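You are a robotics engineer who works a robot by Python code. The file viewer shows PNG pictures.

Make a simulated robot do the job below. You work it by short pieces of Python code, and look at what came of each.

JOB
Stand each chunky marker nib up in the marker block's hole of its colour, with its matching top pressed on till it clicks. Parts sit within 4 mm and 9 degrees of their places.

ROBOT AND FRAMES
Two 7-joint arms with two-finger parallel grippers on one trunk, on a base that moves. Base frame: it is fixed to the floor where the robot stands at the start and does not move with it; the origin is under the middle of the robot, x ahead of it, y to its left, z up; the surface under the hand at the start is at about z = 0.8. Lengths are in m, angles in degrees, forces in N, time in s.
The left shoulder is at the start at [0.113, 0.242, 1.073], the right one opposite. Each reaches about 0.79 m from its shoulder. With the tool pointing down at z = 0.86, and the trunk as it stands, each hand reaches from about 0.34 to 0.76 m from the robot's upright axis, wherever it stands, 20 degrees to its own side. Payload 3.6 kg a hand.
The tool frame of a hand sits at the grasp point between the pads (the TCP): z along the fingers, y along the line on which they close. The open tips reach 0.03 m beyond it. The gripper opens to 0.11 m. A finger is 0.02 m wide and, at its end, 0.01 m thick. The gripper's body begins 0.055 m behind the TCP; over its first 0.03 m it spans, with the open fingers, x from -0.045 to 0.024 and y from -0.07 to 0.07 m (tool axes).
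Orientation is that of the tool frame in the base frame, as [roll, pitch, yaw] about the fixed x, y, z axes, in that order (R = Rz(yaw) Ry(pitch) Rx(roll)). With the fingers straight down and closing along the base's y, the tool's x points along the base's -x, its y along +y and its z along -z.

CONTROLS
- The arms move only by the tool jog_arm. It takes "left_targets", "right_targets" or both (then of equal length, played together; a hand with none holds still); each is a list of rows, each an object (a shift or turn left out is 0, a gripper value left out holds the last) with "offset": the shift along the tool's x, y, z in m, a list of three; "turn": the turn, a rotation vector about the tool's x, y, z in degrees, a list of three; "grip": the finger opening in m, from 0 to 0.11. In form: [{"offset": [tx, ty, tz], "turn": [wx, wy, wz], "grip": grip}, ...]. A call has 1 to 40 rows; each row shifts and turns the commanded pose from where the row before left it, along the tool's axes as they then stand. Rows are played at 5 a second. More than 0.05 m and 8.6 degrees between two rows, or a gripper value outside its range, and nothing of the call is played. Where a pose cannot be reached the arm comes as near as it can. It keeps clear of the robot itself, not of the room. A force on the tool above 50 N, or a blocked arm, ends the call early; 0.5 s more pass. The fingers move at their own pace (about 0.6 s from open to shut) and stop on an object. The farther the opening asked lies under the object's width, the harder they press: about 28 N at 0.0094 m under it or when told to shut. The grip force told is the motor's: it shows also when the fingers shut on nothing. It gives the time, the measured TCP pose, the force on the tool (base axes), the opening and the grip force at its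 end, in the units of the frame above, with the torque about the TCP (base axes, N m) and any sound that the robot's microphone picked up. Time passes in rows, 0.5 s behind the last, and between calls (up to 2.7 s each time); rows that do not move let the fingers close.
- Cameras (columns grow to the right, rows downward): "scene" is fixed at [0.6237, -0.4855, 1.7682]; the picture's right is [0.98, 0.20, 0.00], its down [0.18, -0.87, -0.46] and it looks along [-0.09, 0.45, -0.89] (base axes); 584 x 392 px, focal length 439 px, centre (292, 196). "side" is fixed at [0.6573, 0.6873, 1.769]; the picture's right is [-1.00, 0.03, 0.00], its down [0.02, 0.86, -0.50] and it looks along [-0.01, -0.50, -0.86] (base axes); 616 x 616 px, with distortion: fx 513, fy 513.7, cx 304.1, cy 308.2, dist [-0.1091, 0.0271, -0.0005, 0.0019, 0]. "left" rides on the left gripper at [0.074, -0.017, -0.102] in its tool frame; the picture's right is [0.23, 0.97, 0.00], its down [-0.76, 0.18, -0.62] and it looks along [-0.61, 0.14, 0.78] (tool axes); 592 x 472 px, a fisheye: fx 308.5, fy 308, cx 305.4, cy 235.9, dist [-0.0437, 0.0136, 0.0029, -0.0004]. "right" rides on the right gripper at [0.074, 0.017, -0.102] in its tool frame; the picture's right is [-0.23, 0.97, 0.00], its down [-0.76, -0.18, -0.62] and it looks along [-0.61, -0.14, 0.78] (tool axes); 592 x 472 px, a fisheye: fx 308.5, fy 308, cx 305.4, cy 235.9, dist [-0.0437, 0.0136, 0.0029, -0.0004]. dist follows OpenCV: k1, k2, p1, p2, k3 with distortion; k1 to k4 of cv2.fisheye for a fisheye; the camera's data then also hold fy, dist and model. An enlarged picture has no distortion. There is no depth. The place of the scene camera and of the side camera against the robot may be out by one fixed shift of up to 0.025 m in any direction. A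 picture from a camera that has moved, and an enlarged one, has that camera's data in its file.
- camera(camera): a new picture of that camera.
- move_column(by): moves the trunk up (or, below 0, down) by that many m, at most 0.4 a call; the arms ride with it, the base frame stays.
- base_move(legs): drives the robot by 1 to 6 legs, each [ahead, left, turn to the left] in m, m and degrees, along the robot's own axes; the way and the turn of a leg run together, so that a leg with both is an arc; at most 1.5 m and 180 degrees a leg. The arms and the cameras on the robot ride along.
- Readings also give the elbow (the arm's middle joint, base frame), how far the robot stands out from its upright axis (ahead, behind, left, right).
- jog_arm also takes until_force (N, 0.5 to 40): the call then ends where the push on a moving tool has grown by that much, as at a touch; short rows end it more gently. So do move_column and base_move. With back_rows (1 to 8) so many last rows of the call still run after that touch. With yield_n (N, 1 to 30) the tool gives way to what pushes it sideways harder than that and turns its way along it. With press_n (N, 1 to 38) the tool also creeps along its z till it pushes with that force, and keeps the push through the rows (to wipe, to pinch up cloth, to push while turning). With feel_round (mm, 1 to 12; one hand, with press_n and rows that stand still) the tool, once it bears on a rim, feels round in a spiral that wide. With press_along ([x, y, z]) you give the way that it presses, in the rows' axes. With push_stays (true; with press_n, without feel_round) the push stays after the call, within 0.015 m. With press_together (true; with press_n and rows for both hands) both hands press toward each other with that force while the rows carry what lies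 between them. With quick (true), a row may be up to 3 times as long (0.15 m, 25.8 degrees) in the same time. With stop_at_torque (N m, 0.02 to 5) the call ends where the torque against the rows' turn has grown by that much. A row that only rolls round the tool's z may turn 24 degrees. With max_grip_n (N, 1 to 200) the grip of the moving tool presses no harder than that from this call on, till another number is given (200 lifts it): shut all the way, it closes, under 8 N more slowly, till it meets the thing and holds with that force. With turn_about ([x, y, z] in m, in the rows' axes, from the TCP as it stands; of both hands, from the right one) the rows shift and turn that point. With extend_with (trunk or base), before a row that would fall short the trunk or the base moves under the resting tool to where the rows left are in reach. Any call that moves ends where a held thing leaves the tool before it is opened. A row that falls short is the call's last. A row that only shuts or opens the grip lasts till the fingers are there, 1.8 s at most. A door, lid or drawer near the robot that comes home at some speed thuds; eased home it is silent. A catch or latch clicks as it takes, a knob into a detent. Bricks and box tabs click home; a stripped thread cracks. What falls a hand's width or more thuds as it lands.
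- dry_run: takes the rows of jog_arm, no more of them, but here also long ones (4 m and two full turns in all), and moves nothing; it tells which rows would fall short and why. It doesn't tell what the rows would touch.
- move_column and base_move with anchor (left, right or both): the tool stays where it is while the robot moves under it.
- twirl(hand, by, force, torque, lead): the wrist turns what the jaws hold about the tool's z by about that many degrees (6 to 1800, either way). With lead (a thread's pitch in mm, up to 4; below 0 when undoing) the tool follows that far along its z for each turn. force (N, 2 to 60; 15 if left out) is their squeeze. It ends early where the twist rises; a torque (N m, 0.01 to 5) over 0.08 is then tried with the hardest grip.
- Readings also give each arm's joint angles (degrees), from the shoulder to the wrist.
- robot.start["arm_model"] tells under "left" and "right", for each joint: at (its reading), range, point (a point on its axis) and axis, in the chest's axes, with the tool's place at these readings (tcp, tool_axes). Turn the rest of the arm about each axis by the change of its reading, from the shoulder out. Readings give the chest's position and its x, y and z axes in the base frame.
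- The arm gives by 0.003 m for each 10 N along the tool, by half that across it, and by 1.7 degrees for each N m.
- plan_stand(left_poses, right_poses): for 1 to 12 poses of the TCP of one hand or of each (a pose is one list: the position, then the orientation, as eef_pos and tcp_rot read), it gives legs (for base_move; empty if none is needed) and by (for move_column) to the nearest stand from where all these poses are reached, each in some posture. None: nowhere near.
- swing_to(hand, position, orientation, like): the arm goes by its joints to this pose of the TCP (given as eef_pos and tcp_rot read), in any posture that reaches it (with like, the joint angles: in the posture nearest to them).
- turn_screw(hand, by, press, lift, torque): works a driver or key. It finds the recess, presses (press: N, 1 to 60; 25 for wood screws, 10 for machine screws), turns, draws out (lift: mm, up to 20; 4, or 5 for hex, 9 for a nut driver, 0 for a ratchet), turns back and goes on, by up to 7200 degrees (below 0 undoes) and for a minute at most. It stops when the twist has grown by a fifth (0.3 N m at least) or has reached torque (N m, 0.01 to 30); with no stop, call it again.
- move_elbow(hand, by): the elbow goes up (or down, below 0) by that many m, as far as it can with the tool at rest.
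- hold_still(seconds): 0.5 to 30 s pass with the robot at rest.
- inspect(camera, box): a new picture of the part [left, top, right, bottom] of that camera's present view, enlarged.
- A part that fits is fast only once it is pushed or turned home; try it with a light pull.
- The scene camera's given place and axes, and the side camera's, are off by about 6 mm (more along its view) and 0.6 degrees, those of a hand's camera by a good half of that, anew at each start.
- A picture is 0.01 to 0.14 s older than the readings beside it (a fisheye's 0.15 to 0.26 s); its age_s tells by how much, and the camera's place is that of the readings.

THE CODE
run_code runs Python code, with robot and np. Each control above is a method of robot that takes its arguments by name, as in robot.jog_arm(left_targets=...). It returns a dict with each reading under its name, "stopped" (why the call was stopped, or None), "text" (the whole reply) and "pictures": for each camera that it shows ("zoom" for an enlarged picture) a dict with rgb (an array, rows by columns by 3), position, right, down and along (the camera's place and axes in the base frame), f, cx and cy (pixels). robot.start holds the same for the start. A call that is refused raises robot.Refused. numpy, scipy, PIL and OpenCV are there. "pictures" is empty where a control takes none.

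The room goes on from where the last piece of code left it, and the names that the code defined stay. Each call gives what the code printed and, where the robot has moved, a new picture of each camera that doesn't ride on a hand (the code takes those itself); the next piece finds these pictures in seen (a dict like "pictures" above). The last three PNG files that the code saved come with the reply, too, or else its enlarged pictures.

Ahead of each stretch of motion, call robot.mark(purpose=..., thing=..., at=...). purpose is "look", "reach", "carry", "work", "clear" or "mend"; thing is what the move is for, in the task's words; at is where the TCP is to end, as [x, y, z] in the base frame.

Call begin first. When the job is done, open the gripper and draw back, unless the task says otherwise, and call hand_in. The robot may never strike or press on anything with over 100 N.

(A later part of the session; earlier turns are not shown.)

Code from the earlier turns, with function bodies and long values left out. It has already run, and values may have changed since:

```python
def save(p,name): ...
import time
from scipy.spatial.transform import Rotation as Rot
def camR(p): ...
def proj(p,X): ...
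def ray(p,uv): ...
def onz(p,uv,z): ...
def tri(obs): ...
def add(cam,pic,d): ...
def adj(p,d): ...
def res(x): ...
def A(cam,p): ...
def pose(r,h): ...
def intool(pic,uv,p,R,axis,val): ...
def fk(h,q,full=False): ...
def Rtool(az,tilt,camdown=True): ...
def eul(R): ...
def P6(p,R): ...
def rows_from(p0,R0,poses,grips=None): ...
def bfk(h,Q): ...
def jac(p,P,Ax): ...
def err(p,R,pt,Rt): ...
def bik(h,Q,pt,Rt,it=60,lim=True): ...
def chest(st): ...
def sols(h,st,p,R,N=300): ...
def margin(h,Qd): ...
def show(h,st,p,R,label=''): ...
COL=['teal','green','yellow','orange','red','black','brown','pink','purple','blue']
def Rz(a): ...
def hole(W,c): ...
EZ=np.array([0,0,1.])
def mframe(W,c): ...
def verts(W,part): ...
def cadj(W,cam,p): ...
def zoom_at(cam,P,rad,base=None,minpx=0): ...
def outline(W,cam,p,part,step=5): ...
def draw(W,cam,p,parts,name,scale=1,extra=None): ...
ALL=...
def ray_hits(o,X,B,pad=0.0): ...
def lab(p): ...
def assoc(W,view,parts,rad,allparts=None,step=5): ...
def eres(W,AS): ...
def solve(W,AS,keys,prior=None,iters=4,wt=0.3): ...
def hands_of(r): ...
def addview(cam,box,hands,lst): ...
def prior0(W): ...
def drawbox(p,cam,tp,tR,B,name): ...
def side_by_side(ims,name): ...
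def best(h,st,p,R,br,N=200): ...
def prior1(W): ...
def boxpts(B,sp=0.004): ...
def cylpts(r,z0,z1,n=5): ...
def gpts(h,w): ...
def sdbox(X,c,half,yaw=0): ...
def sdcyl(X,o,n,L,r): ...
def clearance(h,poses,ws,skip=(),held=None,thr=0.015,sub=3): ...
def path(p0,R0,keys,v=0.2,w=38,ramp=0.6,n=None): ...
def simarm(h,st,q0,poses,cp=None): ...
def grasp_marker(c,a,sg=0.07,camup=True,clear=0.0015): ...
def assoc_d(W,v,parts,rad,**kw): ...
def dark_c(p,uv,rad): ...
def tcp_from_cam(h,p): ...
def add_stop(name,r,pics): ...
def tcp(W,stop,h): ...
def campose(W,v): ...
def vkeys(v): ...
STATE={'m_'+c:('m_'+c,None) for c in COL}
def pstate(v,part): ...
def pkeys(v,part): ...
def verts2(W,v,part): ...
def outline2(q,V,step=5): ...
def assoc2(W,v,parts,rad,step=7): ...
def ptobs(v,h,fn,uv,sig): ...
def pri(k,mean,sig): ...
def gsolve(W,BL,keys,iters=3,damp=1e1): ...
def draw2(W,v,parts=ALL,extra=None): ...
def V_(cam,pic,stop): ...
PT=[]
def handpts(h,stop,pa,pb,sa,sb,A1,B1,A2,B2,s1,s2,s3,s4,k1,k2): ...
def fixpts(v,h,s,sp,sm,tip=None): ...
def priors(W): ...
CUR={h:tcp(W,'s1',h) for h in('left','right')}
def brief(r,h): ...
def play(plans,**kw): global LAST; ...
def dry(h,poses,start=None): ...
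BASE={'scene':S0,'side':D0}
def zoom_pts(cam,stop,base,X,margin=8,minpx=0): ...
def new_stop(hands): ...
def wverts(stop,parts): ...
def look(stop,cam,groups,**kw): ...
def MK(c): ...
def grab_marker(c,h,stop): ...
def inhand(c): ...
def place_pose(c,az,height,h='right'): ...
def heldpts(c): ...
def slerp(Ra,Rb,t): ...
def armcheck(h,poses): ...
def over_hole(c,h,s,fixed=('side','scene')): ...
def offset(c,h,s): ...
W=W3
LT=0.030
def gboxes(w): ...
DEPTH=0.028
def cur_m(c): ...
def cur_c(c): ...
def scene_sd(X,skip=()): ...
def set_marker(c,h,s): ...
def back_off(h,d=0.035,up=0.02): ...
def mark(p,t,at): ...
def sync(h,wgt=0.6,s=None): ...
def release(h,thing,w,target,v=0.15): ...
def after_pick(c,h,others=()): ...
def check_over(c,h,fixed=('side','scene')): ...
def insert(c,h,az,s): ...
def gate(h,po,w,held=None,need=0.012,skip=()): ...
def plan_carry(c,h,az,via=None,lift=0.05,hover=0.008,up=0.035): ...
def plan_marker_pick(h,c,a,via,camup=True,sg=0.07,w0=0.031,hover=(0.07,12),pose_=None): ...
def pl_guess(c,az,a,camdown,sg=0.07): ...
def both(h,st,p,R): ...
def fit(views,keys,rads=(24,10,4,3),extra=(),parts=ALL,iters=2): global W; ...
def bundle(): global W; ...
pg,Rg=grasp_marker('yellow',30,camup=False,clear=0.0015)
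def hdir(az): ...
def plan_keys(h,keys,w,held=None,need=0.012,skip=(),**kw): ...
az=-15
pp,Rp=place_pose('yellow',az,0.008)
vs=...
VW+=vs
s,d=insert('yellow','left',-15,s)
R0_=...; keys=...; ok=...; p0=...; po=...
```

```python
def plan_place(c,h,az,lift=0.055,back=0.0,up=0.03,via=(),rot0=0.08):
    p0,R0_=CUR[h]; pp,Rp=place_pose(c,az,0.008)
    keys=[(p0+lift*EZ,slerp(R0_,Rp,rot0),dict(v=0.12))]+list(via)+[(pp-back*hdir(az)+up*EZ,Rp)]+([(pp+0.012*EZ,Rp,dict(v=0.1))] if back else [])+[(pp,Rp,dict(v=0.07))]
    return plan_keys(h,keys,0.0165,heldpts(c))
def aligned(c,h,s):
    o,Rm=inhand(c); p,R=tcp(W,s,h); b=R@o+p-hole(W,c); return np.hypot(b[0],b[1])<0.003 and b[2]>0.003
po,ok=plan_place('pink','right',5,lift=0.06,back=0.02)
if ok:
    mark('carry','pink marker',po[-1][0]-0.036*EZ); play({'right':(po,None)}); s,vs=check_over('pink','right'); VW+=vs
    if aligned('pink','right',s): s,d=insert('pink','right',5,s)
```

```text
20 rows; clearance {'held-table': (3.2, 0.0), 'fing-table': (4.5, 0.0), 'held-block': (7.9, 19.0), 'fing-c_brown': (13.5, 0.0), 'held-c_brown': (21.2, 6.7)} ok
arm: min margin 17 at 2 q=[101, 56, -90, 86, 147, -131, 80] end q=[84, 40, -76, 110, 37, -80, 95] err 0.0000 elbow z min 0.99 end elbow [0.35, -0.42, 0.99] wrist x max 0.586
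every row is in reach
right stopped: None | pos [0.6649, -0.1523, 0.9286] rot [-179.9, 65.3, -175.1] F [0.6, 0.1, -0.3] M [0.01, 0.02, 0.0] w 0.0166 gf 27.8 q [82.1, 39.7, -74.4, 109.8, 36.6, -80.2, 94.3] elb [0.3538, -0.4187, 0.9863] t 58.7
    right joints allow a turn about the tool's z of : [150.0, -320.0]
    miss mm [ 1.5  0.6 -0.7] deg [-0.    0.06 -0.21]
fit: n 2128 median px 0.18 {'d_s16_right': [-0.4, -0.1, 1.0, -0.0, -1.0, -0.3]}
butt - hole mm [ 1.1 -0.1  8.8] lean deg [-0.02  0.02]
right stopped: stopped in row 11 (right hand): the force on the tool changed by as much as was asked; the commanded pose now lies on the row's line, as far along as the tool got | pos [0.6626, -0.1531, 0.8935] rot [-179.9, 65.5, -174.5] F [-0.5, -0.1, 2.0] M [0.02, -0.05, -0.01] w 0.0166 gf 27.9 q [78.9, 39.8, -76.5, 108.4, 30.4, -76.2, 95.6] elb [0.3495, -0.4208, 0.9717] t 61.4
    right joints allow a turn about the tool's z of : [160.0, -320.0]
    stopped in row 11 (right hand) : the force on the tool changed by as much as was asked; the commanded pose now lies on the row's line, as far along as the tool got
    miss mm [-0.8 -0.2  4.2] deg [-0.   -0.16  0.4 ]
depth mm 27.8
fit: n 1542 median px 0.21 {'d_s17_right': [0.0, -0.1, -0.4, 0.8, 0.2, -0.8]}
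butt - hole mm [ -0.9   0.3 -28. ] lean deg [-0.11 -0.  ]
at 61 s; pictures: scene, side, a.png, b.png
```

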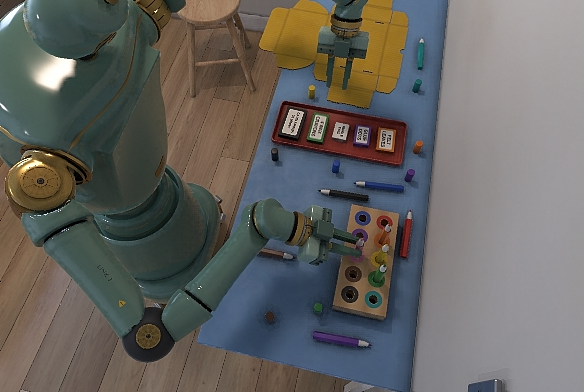

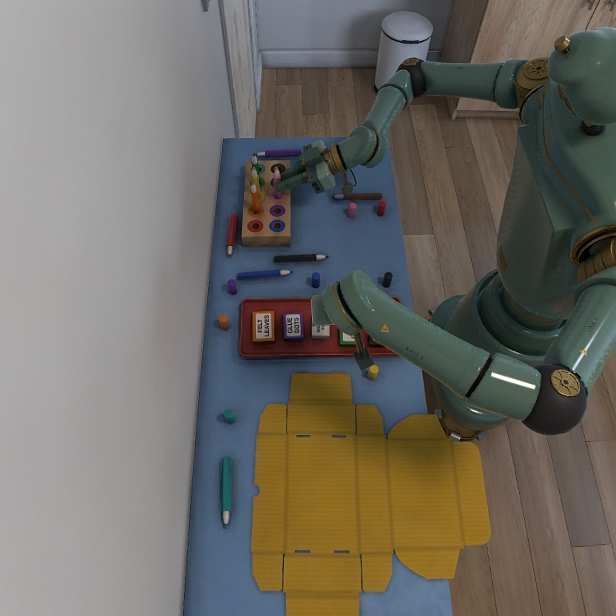

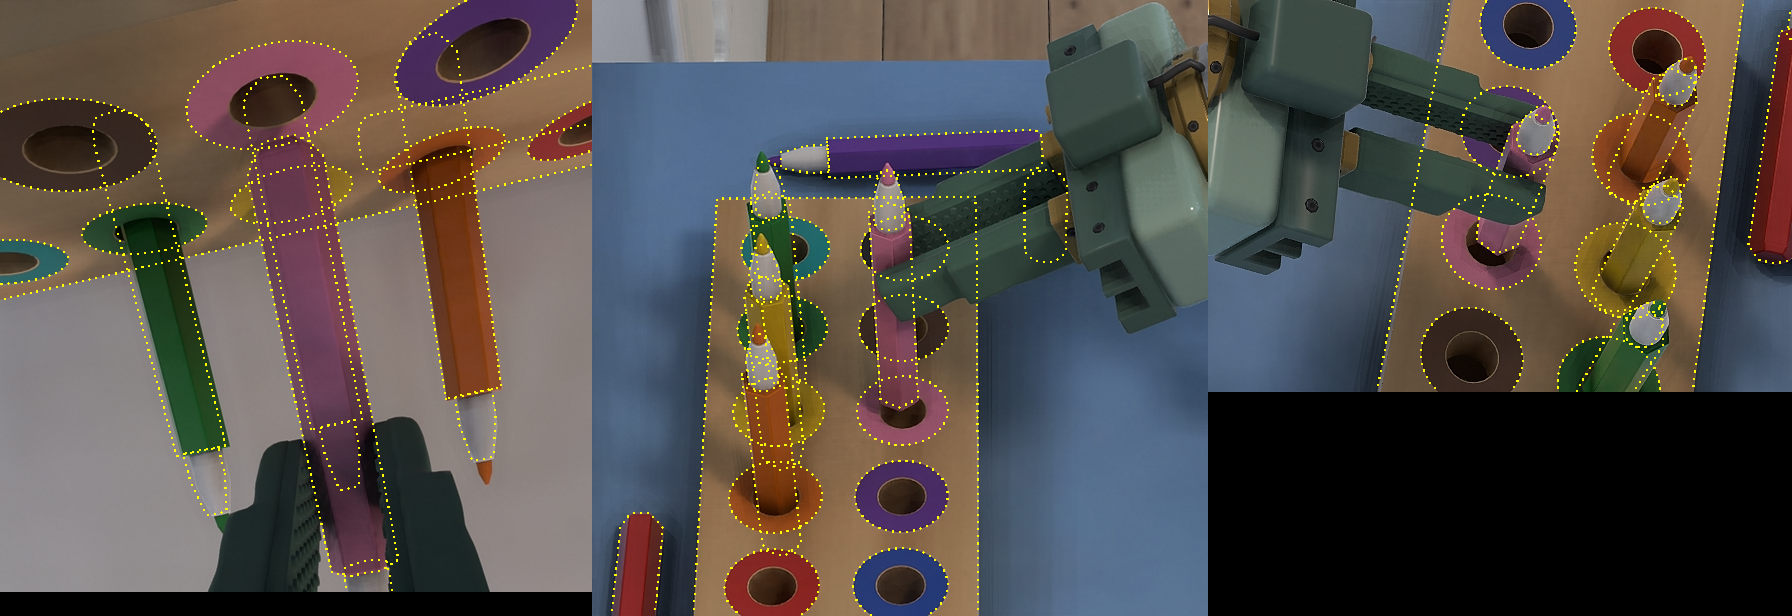

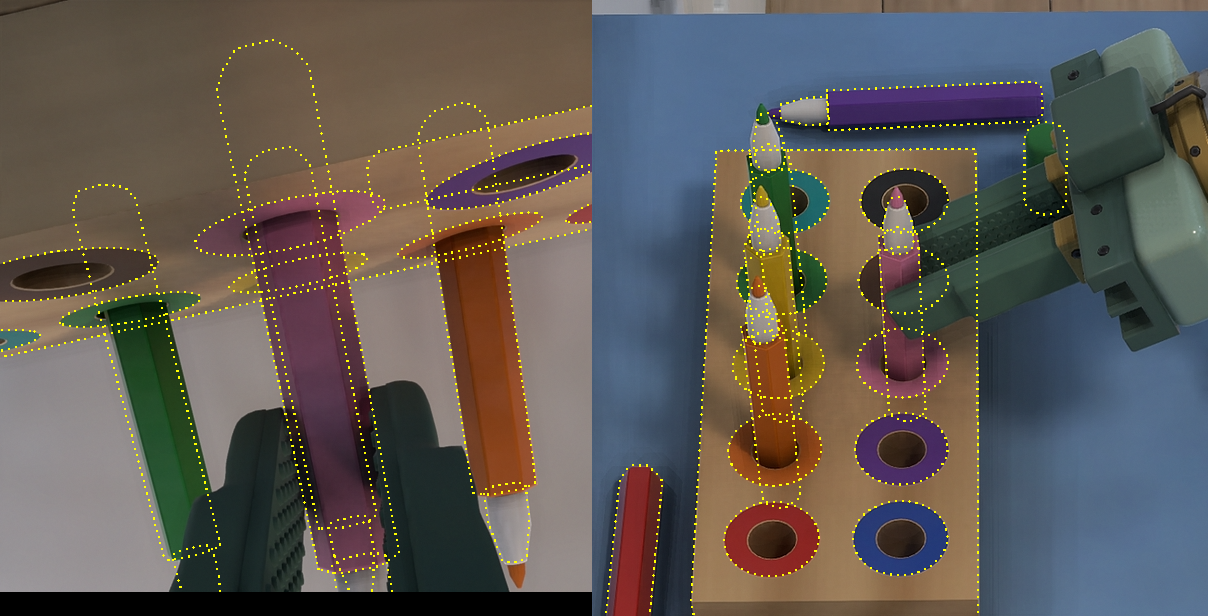

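```python
def grasp_cap(c,az,tilt,camdown=True,hc=0.026,over=0.014):
    R=Rtool(az,tilt,camdown); return cur_c(c)+hc*EZ-R[:,2]*(LT-over),R
def plan_cap_pick(h,c,az,tilt,via=(),camdown=True,w0=0.034,up=0.05):
    pg,Rg=grasp_cap(c,az,tilt,camdown)
    keys=list(via)+[(pg+up*EZ,Rg),(pg,Rg,dict(v=0.09,ov=0.6))]
    po,ok=plan_keys(h,keys,w0); po+=[po[-1]]*2; return po,[w0]+[None]*(len(po)-2)+[0.0],ok and len(po)<=40
def capin(c):
    m=W['hc_'+c]; return m[:3],STATE['R0hc_'+c]@Rot.from_rotvec([m[3],m[4],0]).as_matrix()
def capheld(c):
    o,Rm=capin(c); return cylpts(0.009,0,0.037,10)@Rm.T+o
def after_cap_pick(c,h,others=()):
    s=new_stop([h]); p,R=tcp(W,s,h); o0=R.T@(cur_c(c)-p); k='hc_'+c; W[k]=np.r_[o0[0],0,o0[2],0,0]; STATE['c_'+c]=(k,h); STATE['R0'+k]=R.T.copy()
    vs=look(s,h,[[('cap',c)]]+list(others),margin=14)+look(s,'scene',[[('cap',c)]],minpx=66)+look(s,'side',[[('cap',c)]],minpx=103)
    fit(vs,[k,f'd_{s}_{h}'],extra=[pri(k,W[k].copy(),[0.0015,0.0005,0.001,0.01,0.01])]); o,Rm=capin(c); print('cap in hand',o.round(4),'moved mm',((o-o0)*1000).round(1),'tilt deg',np.degrees(W[k][3:]).round(1))
    side_by_side([draw2(W,vs[0]),draw2(W,vs[-1])],'a.png'); return s,vs
set_marker('pink','right',s)
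r=release('right','pink marker',0.031,back_off('right',0.04,0.02)); s=sync('right')
po,gr,ok=plan_cap_pick('right','pink',5,28)
if ok:
    mark('reach','pink top',po[-1][0]); r=play({'right':(po,gr)}); s,vs=after_cap_pick('pink','right',[[('block',0)],MK('black'),MK('brown')]); VW+=vs; sync('right',s=s)
```

```text
release {'fing-m_pink': (6.7, 0.0), 'cam-c_pink': (9.7, 0.0)}
right stopped: None | pos [0.6242, -0.1567, 0.9135] rot [-179.9, 65.5, -174.5] F [0.2, -0.2, -0.7] M [0.0, 0.01, 0.07] w 0.031 gf 0.0 q [77.6, 43.4, -74.2, 118.8, 34.2, -84.7, 98.3] elb [0.3374, -0.4368, 0.9714] t 62.9
    right joints allow a turn about the tool's z of : [150.0, -320.0]
    miss mm [ 0.6 -0.3  0.7] deg [-0.   -0.16  0.4 ]
sync right [ 0.4 -0.4  0.4] [-0.01 -0.12  0.36]
12 rows; clearance {'fing-c_pink': (8.0, 10.7), 'fing-table': (8.9, 11.0), 'fing-m_brown': (16.6, 11.0)} ok
arm: min margin 18 at 6 q=[86, 38, -74, 126, 91, -118, 116] end q=[79, 38, -76, 125, 82, -114, 113] err 0.0000 elbow z min 0.97 end elbow [0.35, -0.41, 0.97] wrist x max 0.450
every row is in reach
right stopped: None | pos [0.5019, -0.1231, 0.8399] rot [180.0, 27.7, -175.1] F [-0.4, 0.3, -0.1] M [0.0, -0.01, 0.03] w 0.0167 gf 27.4 q [80.9, 38.3, -77.8, 125.2, 82.4, -112.1, 112.9] elb [0.3538, -0.4134, 0.9778] t 66.3
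    right joints allow a turn about the tool's z of : [60.0, -290.0]
    miss mm [-1.  -0.5  0.1] deg [-0.03  0.3  -0.1 ]
fit: n 619 median px 0.39 {'d_s19_right': [-0.2, -0.1, 0.1, 0.5, -0.3, 0.3]}
cap in hand [ 0.0108 -0.0001  0.0392] moved mm [-0.2 -0.7 -0.3] tilt deg [0.  0.1]
sync right [-1.3 -0.8  0.1] [ 0.06  0.27 -0.04]
at 66 s; pictures: scene, side, a.png
```

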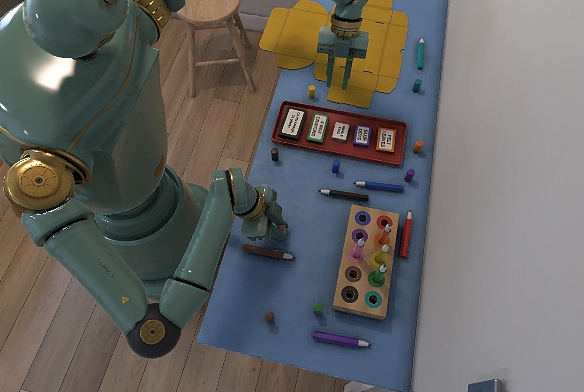

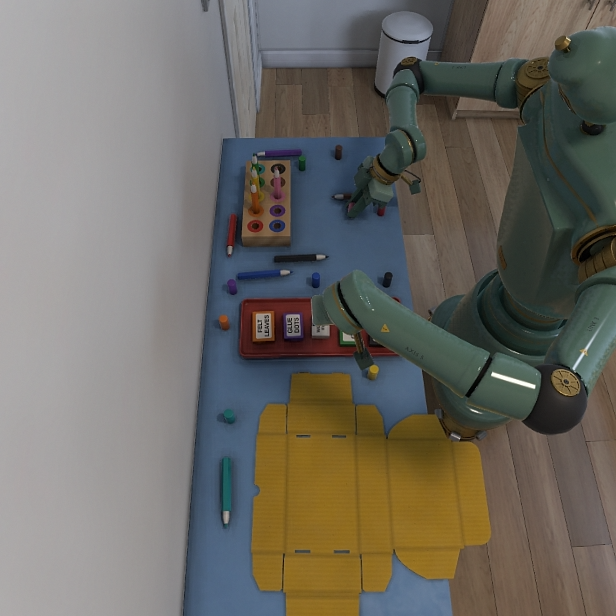

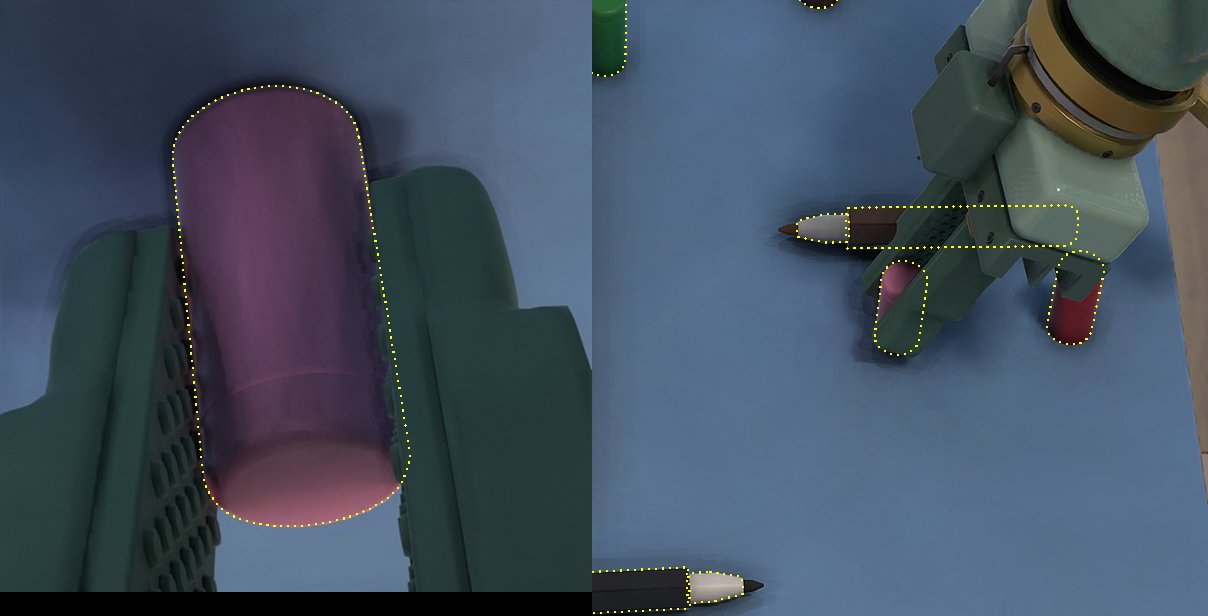

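```python
def cap_pose(c,az,s_along):
    """tool pose that holds the top upright, its rim s_along above the marker's shoulder, on the marker's axis"""
    o,Rc=capin(c); n=Rc[:,2]; f=EZ-n*n[2]; f/=np.linalg.norm(f); fw=hdir(az)
    R=np.stack([fw,np.cross(EZ,fw),EZ],1)@np.stack([f,np.cross(n,f),n]); om,Rm=cur_m(c)
    return om+Rm[:,2]*(0.0948+s_along)-R@o,R
def plan_cap_carry(c,h,az,via=(),lift=0.05,up=0.02,pre=None):
    p0,R0_=CUR[h]; pp,Rp=cap_pose(c,az,0.036)
    d=(pp-p0)*[1,1,0]; dist=np.linalg.norm(d); d/=dist
    keys=[(p0+lift*EZ,R0_,dict(v=0.15))]+list(via)+[(pp+up*EZ-d*(0.05 if pre is None else pre),Rp),(pp+0.012*EZ,Rp,dict(v=0.12)),(pp,Rp,dict(v=0.06))]
    return plan_keys(h,keys,0.0167,capheld(c))
def cap_off(c,h,s):
    o,Rc=capin(c); p,R=tcp(W,s,h); b=R@o+p; om,Rm=cur_m(c); d=b-om; a=d@Rm[:,2]; lat=d-a*Rm[:,2]
    print('rim above shoulder mm',round((a-0.0948)*1000,1),'off axis mm',(lat[:2]*1000).round(1),'marker lean deg',np.degrees(Rm[:2,2]).round(1),'top lean',np.degrees((R@Rc)[:2,2]).round(1)); return a-0.0948,np.linalg.norm(lat)
def check_cap(c,h,fixed=('side','scene')):
    s=new_stop([h]); near=[k for k in COL if np.linalg.norm(hole(W,k)-hole(W,c))<0.075]
    vs=look(s,h,[[('cap',c),('neck',c)],MK(c)+[('ring',c)],[('ring',k) for k in near]],margin=14)
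    for cam in fixed: vs+=look(s,cam,[MK(c)+[('cap',c)]],minpx=103 if cam=='side' else 66)
    km=STATE['m_'+c][0]; kc='hc_'+c; m0=np.r_[hole(W,c)-DEPTH*EZ,0,0,W[km][5]]
    parts=[p for p in ALL if p[0] in('ring','block') or p[1]==c]
    fit(vs,[f'd_{s}_{h}',km,kc],parts=parts,extra=[pri(km,m0,[0.0006,0.0006,0.0003,0.02,0.02,0.3]),pri(kc,W[kc].copy(),[0.0003]*3+[0.005]*2)])
    side_by_side([draw2(W,v) for v in vs[:1]+vs[-len(fixed):]],'a.png'); return s,vs,cap_off(c,h,s)
po,ok=plan_cap_carry('pink','right',5)
if ok:
    mark('carry','pink top',po[-1][0]); play({'right':(po,None)}); s,vs,o=check_cap('pink','right'); save(BASE['right'],'b.png')
```

```text
13 rows; clearance {'held-m_pink': (6.6, 12.0), 'held-table': (8.8, 0.0), 'fing-m_pink': (14.6, 12.0), 'fing-table': (17.3, 0.0)} ok
arm: min margin 18 at 1 q=[86, 38, -77, 126, 89, -115, 115] end q=[97, 26, -64, 82, 96, -112, 80] err 0.0000 elbow z min 0.98 end elbow [0.4, -0.36, 1.05] wrist x max 0.590
every row is in reach
right stopped: None | pos [0.6785, -0.1478, 0.9835] rot [179.9, 27.8, -175.0] F [0.3, 0.1, -0.4] M [-0.02, 0.01, -0.02] w 0.0167 gf 28.3 q [97.5, 26.1, -64.1, 82.2, 96.0, -111.8, 80.0] elb [0.4043, -0.354, 1.0525] t 69.2
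    right joints allow a turn about the tool's z of : [90.0, -250.0]
    miss mm [0.1 3.7 1.4] deg [ 0.05 -0.02  0.13]
fit: n 2100 median px 0.18 {'d_s20_right': [0.2, -0.7, 0.8, -0.4, -0.4, -1.1]}
rim above shoulder mm 38.3 off axis mm [0.8 1. ] marker lean deg [-0.2  0.2] top lean [0. 0.]
at 69 s; pictures: scene, side, a.png, b.png
```

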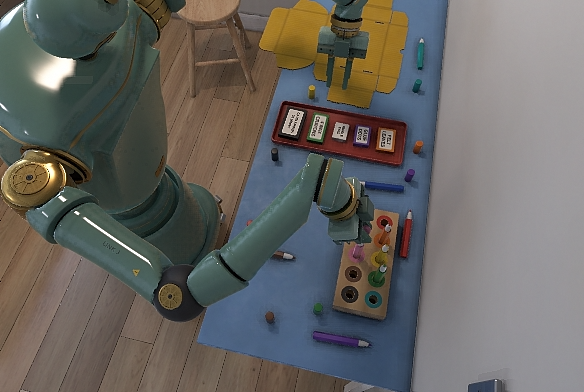

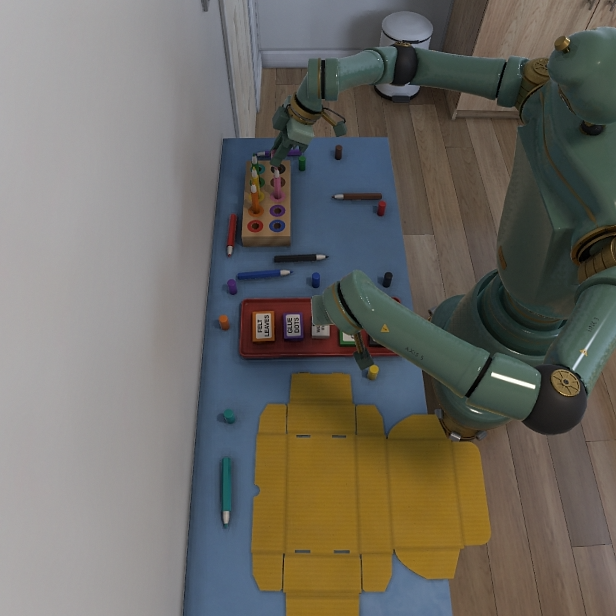

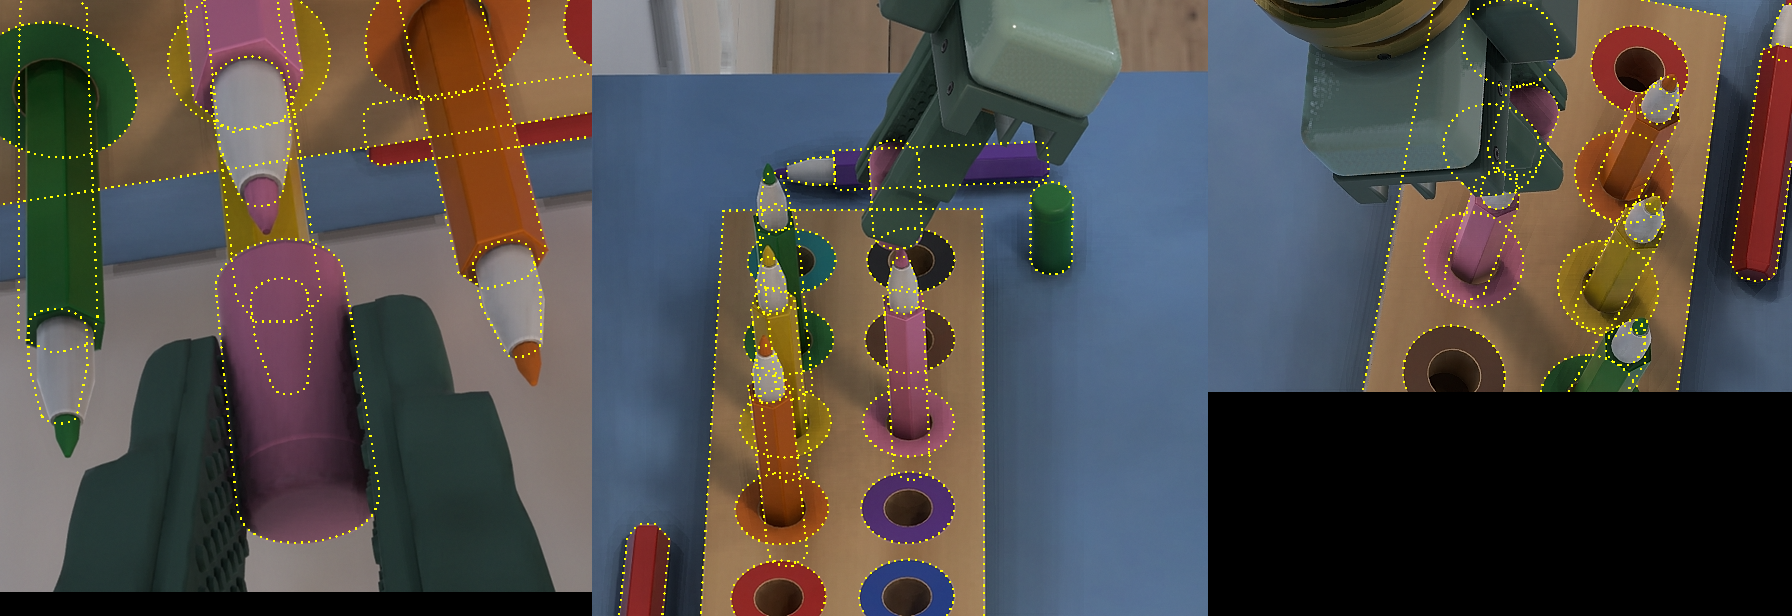

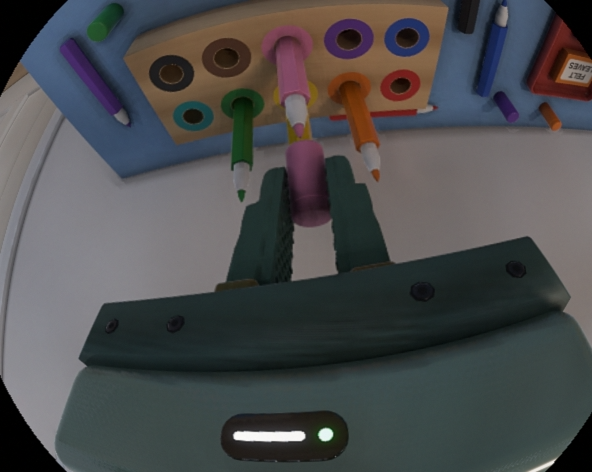

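```python
VW+=vs[:3]
def press_cap(c,h,az,s,force=20,end=-0.008):
    CUR[h]=tcp(W,s,h); z0=cap_off(c,h,s)[0]
    hs=list(np.linspace(z0,0.006,int(np.ceil((z0-0.006)/0.0048))+1)[1:])+list(np.arange(0.004,end-1e-6,-0.0015))
    po=[cap_pose(c,az,z) for z in hs]
    mark('work',c+' top',cap_pose(c,az,0)[0]); r=play({h:(po,None)},until_force=force)
    s=new_stop([h]); near=[k for k in COL if np.linalg.norm(hole(W,k)-hole(W,c))<0.075]
    vs=look(s,h,[np.concatenate([wverts(s,[('cap',c)]),wverts(s,[('cap',c)])-0.015*EZ]),[('ring',k) for k in near]],margin=14)
    fit(vs,[f'd_{s}_{h}'],parts=[p for p in ALL if p[0] in('ring','block')]); z=cap_off(c,h,s)[0]
    side_by_side([vs[0]['pic'],draw2(W,vs[0])],'b.png')
    Fz=r[h+'_contact_force'][2]; CUR[h]=cap_pose(c,az,z-max(Fz,0)*0.00027); return s,r,z
s,r,z=press_cap('pink','right',5,s); print(r['text'])
```

```text
rim above shoulder mm 38.3 off axis mm [0.8 1. ] marker lean deg [-0.2  0.2] top lean [0. 0.]
right stopped: None | pos [0.6763, -0.1502, 0.946] rot [-179.9, 28.6, -175.1] F [0.3, -1.1, 18.2] M [-0.13, -0.12, -0.03] w 0.0167 gf 28.2 q [92.8, 27.1, -64.7, 84.4, 90.3, -107.2, 78.9] elb [0.3967, -0.3608, 1.0298] t 72.7
    right joints allow a turn about the tool's z of : [90.0, -250.0]
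    heard : snap
    miss mm [-1.7  0.9  7.9] deg [-0.06 -0.84 -0.06]
fit: n 537 median px 0.15 {'d_s21_right': [-0.5, -0.3, -0.3, 0.3, 1.0, -0.1]}
rim above shoulder mm -0.3 off axis mm [-1.3  0.5] marker lean deg [-0.2  0.2] top lean [-0.8  0.1]
clock: 72.7
left_eef_pos: [0.5681, 0.2388, 0.9614]
left_tcp_rot: [-179.8, 25.0, 92.0]
left_contact_force: [0.4, 0.3, 0.1]
left_moment: [0.02, 0.03, -0.01]
left_gripper_width: 0.0272
left_gripper_force: 0.2
left_joint angles: [120.6, 52.0, -102.7, 90.2, 145.8, -88.8, -27.6]
left_elbow: [0.3194, 0.468, 1.1313]
right_eef_pos: [0.6763, -0.1502, 0.946]
right_tcp_rot: [-179.9, 28.6, -175.1]
right_contact_force: [0.3, -1.1, 18.2]
right_moment: [-0.13, -0.12, -0.03]
right_gripper_width: 0.0167
right_gripper_force: 28.2
right_joint angles: [92.8, 27.1, -64.7, 84.4, 90.3, -107.2, 78.9]
right_elbow: [0.3967, -0.3608, 1.0298]
right joints allow a turn about the tool's z of: [90.0, -250.0]
trunk travel left (down, up): [-0.195, 0.568]
robot x, y, heading: [0.0027, 0.0013, 0.1]
stands out: [0.701, 0.27, 0.541, 0.437]
chest position: [0.0917, -0.0008, 1.0812]
chest axes: [[0.9668, -0.0001, -0.2557], [0.0001, 1.0, -0.0003], [0.2557, 0.0003, 0.9668]]
heard: snap
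at 73 s; pictures: scene, side, b.png
```

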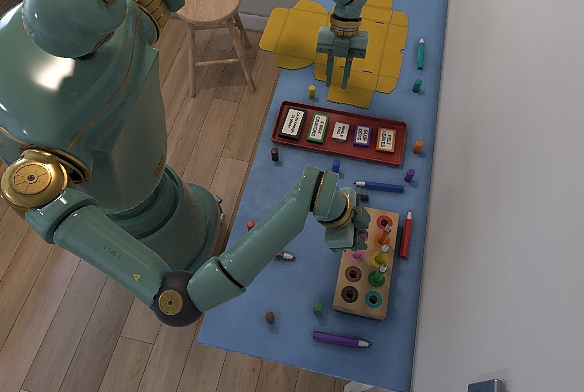

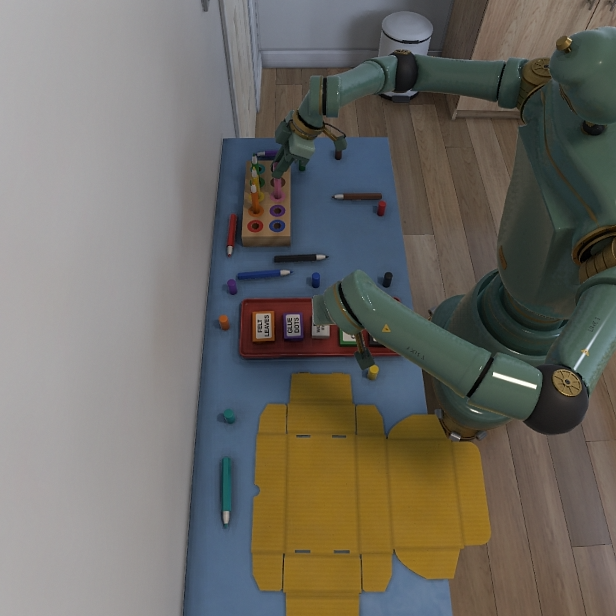

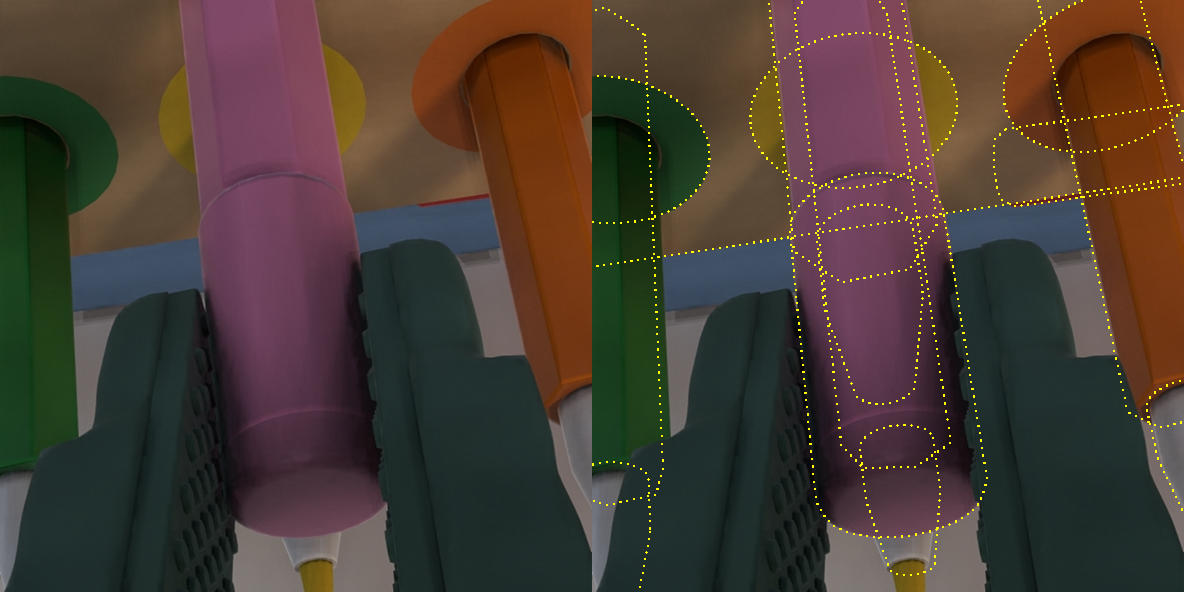

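```python
CUR['right']=cap_pose('pink',5,-0.008)
po=[cap_pose('pink',5,z) for z in (-0.003,0.002,0.004)]
mark('work','pink top',po[-1][0]); r=play({'right':(po,None)})
s=new_stop(['right']); v=look(s,'right',[np.concatenate([wverts(s,[('cap','pink')]),wverts(s,[('cap','pink')])-0.015*EZ])],margin=14); save(v[0]['pic'],'a.png'); cap_off('pink','right',s)
```

```text
right stopped: None | pos [0.6768, -0.1507, 0.9501] rot [-179.9, 27.9, -175.1] F [0.4, 0.1, 0.6] M [-0.07, -0.04, -0.01] w 0.0167 gf 27.9 q [93.6, 26.9, -64.7, 83.9, 91.5, -108.1, 79.1] elb [0.4042, -0.3571, 1.0305] t 73.7
    right joints allow a turn about the tool's z of : [90.0, -250.0]
    miss mm [-1.2  0.3 -0. ] deg [-0.12 -0.14 -0.06]
rim above shoulder mm 3.6 off axis mm [-0.6  0.7] marker lean deg [-0.2  0.2] top lean [-0.1  0.1]
at 74 s; pictures: scene, side, a.png
```

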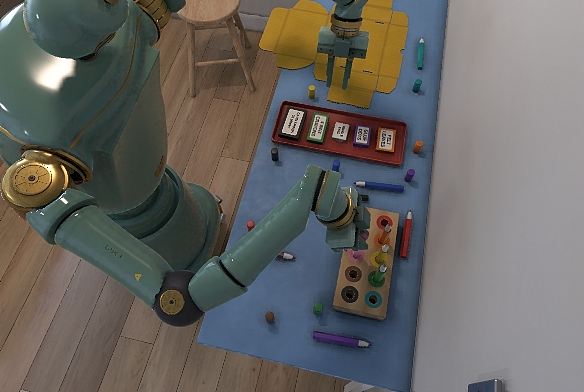

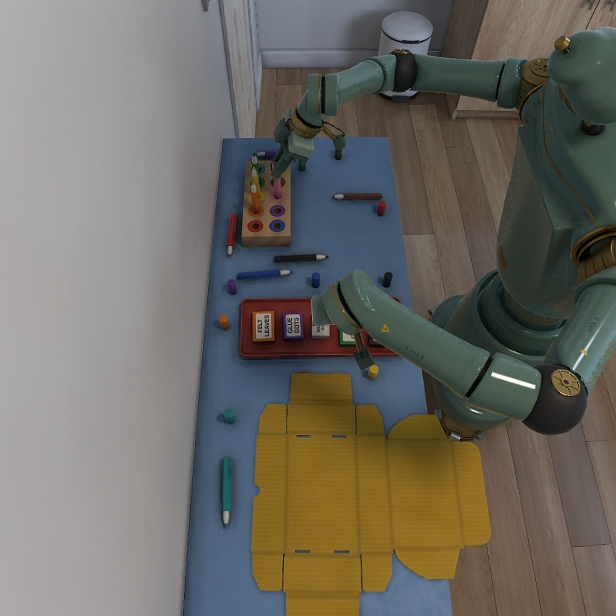

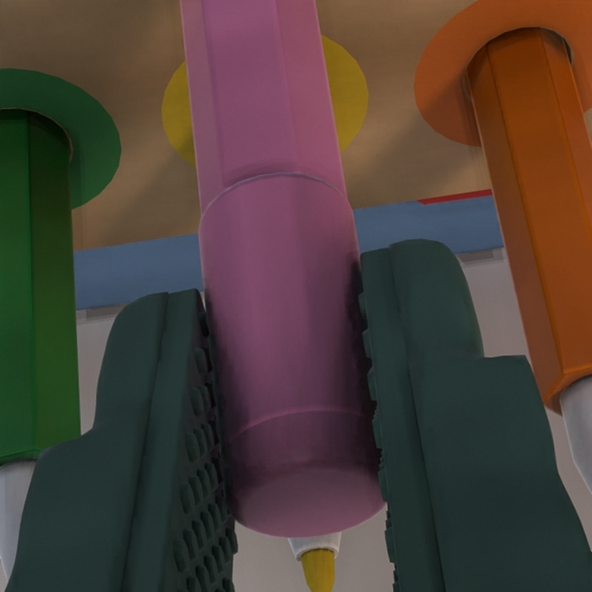

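```python
def set_cap(c):
    om,Rm=cur_m(c); W['pc_'+c]=om+Rm[:,2]*0.0948; STATE['c_'+c]=('pc_'+c,None)
def release_cap(h,c,az,w=0.032,keys=None,unload=True):
    pz=cap_pose(c,az,-0.0005); set_cap(c); p0,R0_=pz
    keys=keys or [(p0-R0_[:,2]*0.045,R0_,dict(v=0.15,ramp=0.4))]
    pth=path(p0,R0_,keys); cur=CUR[h]; CUR[h]=pz; ok=gate(h,[pz]+pth,w); CUR[h]=cur
    po=[pz,pz,pz]+pth; gr=[None,None,w]+[None]*len(pth)
    txt=dry(h,po) if len(keys)>1 else 'every row is in reach'
    if not ok or txt!='every row is in reach': print('NOT RUN',txt); return None
    mark('clear',c+' top',po[-1][0]); return play({h:(po,gr)})
r=release_cap('right','pink',5)
if r:
    s=sync('right'); p0,R0_=CUR['right']
    po,gr,ok=plan_cap_pick('right','green',5,28,w0=0.032,up=0.07)
    if ok:
        mark('reach','green top',po[-1][0]); r=play({'right':(po,gr)}); s,vs=after_cap_pick('green','right',[[('block',0)],MK('purple')]); sync('right',s=s)
        po,ok=plan_cap_carry('green','right',5,lift=0.13,pre=0.04)
```

```text
4 rows; clearance {'fing-c_pink': (7.0, 0.3), 'fing-m_pink': (10.1, 0.3)} ok
right stopped: None | pos [0.6556, -0.1535, 0.9845] rot [179.9, 27.9, -175.0] F [0.4, -0.5, 0.1] M [-0.02, 0.0, -0.03] w 0.032 gf 0.0 q [97.3, 29.5, -64.8, 89.4, 98.3, -113.6, 84.9] elb [0.395, -0.3714, 1.0535] t 75.5
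    right joints allow a turn about the tool's z of : [90.0, -260.0]
    miss mm [-1.5 -0.6 -0.9] deg [ 0.06 -0.13  0.13]
sync right [-1.3 -0.9 -1.1] [-0.02 -0.2   0.14]
12 rows; clearance {'fing-c_green': (7.0, 11.0), 'fing-table': (8.9, 11.0), 'fing-c_pink': (9.7, 1.0), 'fing-block': (15.9, 9.3), 'fing-m_pink': (16.0, 1.3), 'fing-m_purple': (16.1, 11.0)} BAD {'fing-c_pink': (9.7, 1.0)}
arm: min margin 42 at 6 q=[81, 51, -59, 102, 90, -99, 70] end q=[74, 51, -60, 101, 81, -91, 67] err 0.0000 elbow z min 0.98 end elbow [0.3, -0.47, 0.98] wrist x max 0.566
every row is in reach
at 75 s; pictures: scene, side
```

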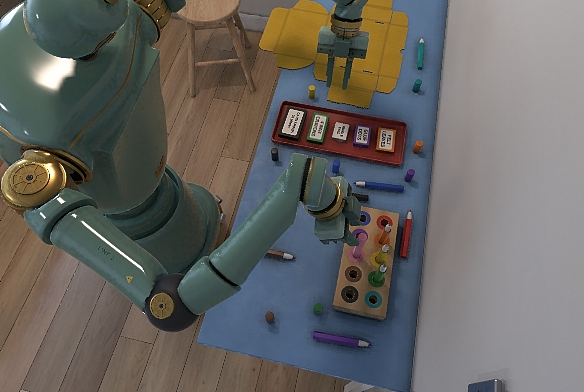

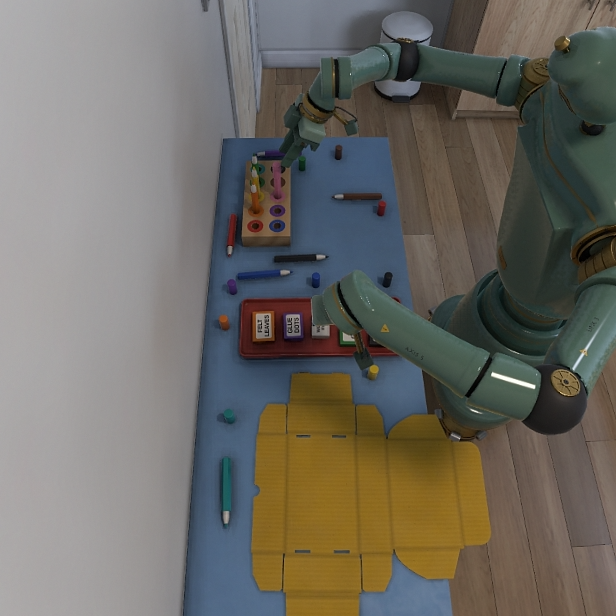

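```python
p0,R0_=CUR['right']
po,gr,ok=plan_cap_pick('right','green',5,28,via=[(p0+np.array([-0.025,-0.035,0]),R0_)],w0=0.032,up=0.07)
if ok:
    mark('reach','green top',po[-1][0]); r=play({'right':(po,gr)}); s,vs=after_cap_pick('green','right',[[('block',0)],MK('purple')]); sync('right',s=s)
    po,ok=plan_cap_carry('green','right',5,lift=0.07,pre=0.04)
    if ok:
        mark('carry','green top',po[-1][0]); play({'right':(po,None)}); s,vs,o=check_cap('green','right')
```

```text
13 rows; clearance {'fing-c_green': (7.0, 10.7), 'fing-table': (8.9, 12.0), 'fing-block': (15.9, 9.3), 'fing-m_purple': (16.1, 12.0), 'fing-c_pink': (20.4, 0.0)} ok
arm: min margin 42 at 6 q=[82, 51, -59, 102, 91, -101, 71] end q=[73, 51, -60, 101, 81, -91, 67] err 0.0000 elbow z min 0.98 end elbow [0.3, -0.47, 0.98] wrist x max 0.563
every row is in reach
right stopped: None | pos [0.6201, -0.2805, 0.8396] rot [180.0, 28.0, -175.0] F [-0.2, 0.3, 0.6] M [0.03, 0.02, 0.01] w 0.0171 gf 27.8 q [72.6, 50.4, -58.8, 101.1, 81.0, -91.6, 66.7] elb [0.3065, -0.4657, 0.9743] t 78.9
    right joints allow a turn about the tool's z of : [100.0, -240.0]
    miss mm [ 1.6  0.7 -0.2] deg [0. 0. 0.]
fit: n 959 median px 0.27 {'d_s24_right': [-0.3, -0.6, -0.0, -0.5, -0.0, -0.2]}
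cap in hand [ 0.0118 -0.0001  0.0381] moved mm [-0.7  0.4  0.2] tilt deg [-0. -0.]
sync right [ 0.6 -0.1 -0.8] [-0.07  0.07 -0.01]
12 rows; clearance {'held-m_green': (6.6, 11.0), 'held-table': (6.8, 0.0), 'fing-m_green': (14.0, 11.0), 'fing-table': (14.7, 0.0), 'fing-block': (14.8, 0.0), 'held-block': (21.7, 1.7), 'fing-m_yellow': (24.4, 11.0), 'fing-m_purple': (24.5, 0.0)} ok
arm: min margin 42 at 2 q=[79, 50, -58, 102, 89, -99, 69] end q=[97, 24, -59, 66, 90, -106, 62] err 0.0000 elbow z min 0.98 end elbow [0.41, -0.34, 1.05] wrist x max 0.641
every row is in reach
right stopped: None | pos [0.7308, -0.197, 0.9814] rot [180.0, 28.0, -175.0] F [-0.6, -0.3, 0.5] M [0.0, 0.04, -0.01] w 0.0171 gf 27.9 q [97.1, 23.7, -59.4, 65.9, 90.4, -105.8, 62.8] elb [0.4091, -0.3454, 1.0514] t 81.7
    right joints allow a turn about the tool's z of : [110.0, -230.0]
    miss mm [1.8 0.1 0.5] deg [ 0.03 -0.12 -0.04]
fit: n 1577 median px 0.16 {'d_s25_right': [-0.7, 0.1, -0.9, 0.3, 1.0, -0.6]}
rim above shoulder mm 35.5 off axis mm [-0.8 -0.7] marker lean deg [0.6 0.1] top lean [ 0. -0.]
at 82 s; pictures: scene, side, a.png
```

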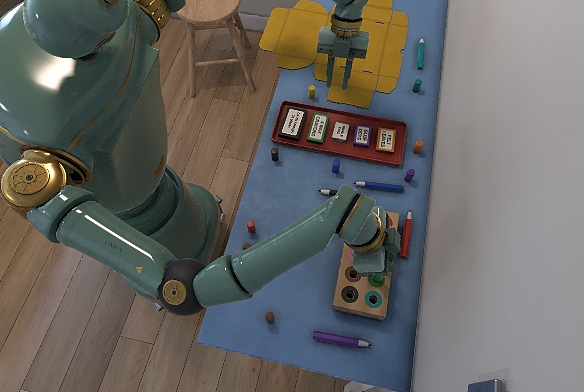

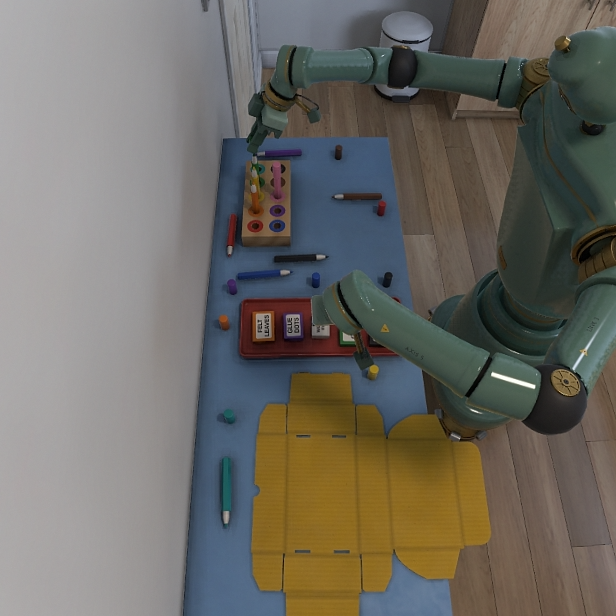

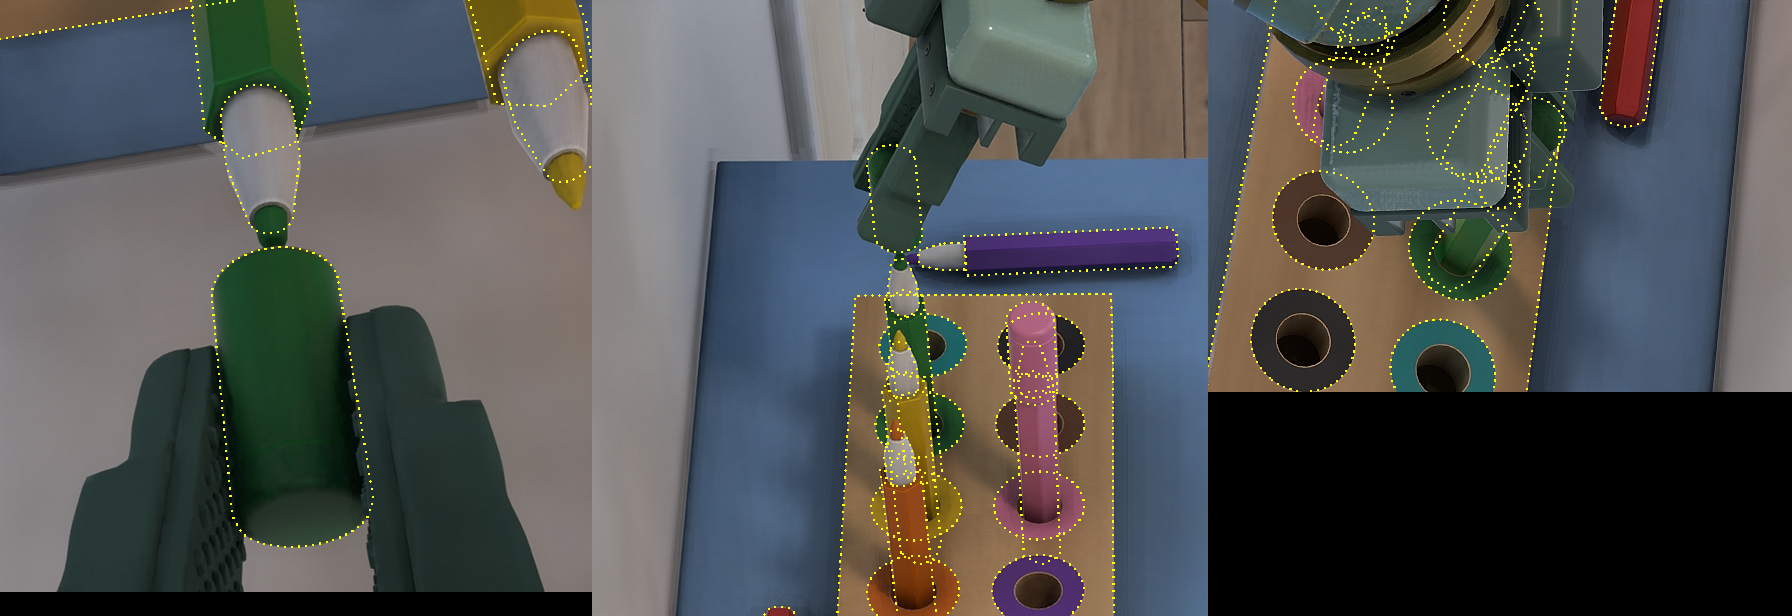

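```python
def press_cap(c,h,az,s,force=20,end=-0.008):
    CUR[h]=tcp(W,s,h); z0=cap_off(c,h,s)[0]
    hs=list(np.linspace(z0,0.006,int(np.ceil((z0-0.006)/0.0048))+1)[1:])+list(np.linspace(0.004,end,int(round((0.004-end)/0.002))+1))
    po=[cap_pose(c,az,z) for z in hs]
    mark('work',c+' top',cap_pose(c,az,0)[0]); r=play({h:(po,None)},until_force=force)
    s=new_stop([h]); near=[k for k in COL if np.linalg.norm(hole(W,k)-hole(W,c))<0.075]
    vs=look(s,h,[np.concatenate([wverts(s,[('cap',c)]),wverts(s,[('cap',c)])-0.015*EZ]),[('ring',k) for k in near]],margin=14)
    fit(vs,[f'd_{s}_{h}'],parts=[p for p in ALL if p[0] in('ring','block')]); z=cap_off(c,h,s)[0]
    save(vs[0]['pic'],'b.png')
    Fz=r[h+'_contact_force'][2]; CUR[h]=po[-1] if r['stopped'] is None else cap_pose(c,az,z-max(Fz,0)*0.00042)
    return s,r,('snap' in str(r.get('heard','')) and z<0.0015)
s,r,done=press_cap('green','right',5,s); print(done)
if done:
    p0,R0_=cap_pose('green',5,0)
    r=release_cap('right','green',5,keys=[(p0-R0_[:,2]*0.055,R0_,dict(v=0.15,ramp=0.4)),(np.array([0.46,-0.38,0.99]),Rtool(0,5))])
    if r: s=sync('right')
```

```text
rim above shoulder mm 35.5 off axis mm [-0.8 -0.7] marker lean deg [0.6 0.1] top lean [ 0. -0.]
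right stopped: None | pos [0.7288, -0.1967, 0.9448] rot [180.0, 28.6, -175.1] F [0.5, 0.9, 15.8] M [0.03, -0.14, -0.01] w 0.0171 gf 28.0 q [92.7, 24.8, -59.8, 68.4, 86.1, -101.1, 62.0] elb [0.4016, -0.3502, 1.0312] t 84.8
    right joints allow a turn about the tool's z of : [110.0, -230.0]
    heard : snap
    miss mm [-1.6 -0.5  7.2] deg [ 0.08 -0.73 -0.12]
fit: n 449 median px 0.16 {'d_s26_right': [-0.5, -0.5, -0.0, -0.5, 0.4, -0.0]}
rim above shoulder mm -0.2 off axis mm [-2.  -0.4] marker lean deg [0.6 0.1] top lean [-0.7 -0. ]
True
14 rows; clearance {'fing-c_green': (7.0, 0.3), 'fing-m_green': (10.2, 1.3), 'fing-m_yellow': (11.2, 1.0), 'fing-c_pink': (22.4, 0.3)} ok
right stopped: None | pos [0.4585, -0.3798, 0.9901] rot [-179.8, 5.1, 179.8] F [0.3, -1.1, -0.3] M [0.04, 0.03, 0.04] w 0.0321 gf 0.2 q [102.9, 75.3, -68.0, 115.5, 143.1, -132.0, 89.0] elb [0.2164, -0.5398, 1.0863] t 88.7
    right joints allow a turn about the tool's z of : [90.0, -280.0]
    miss mm [-1.5  0.2  0.1] deg [-0.2  -0.1  -0.22]
sync right [-2.1  0.4  0.1] [-0.17 -0.12 -0.21]
at 89 s; pictures: scene, side, b.png
```

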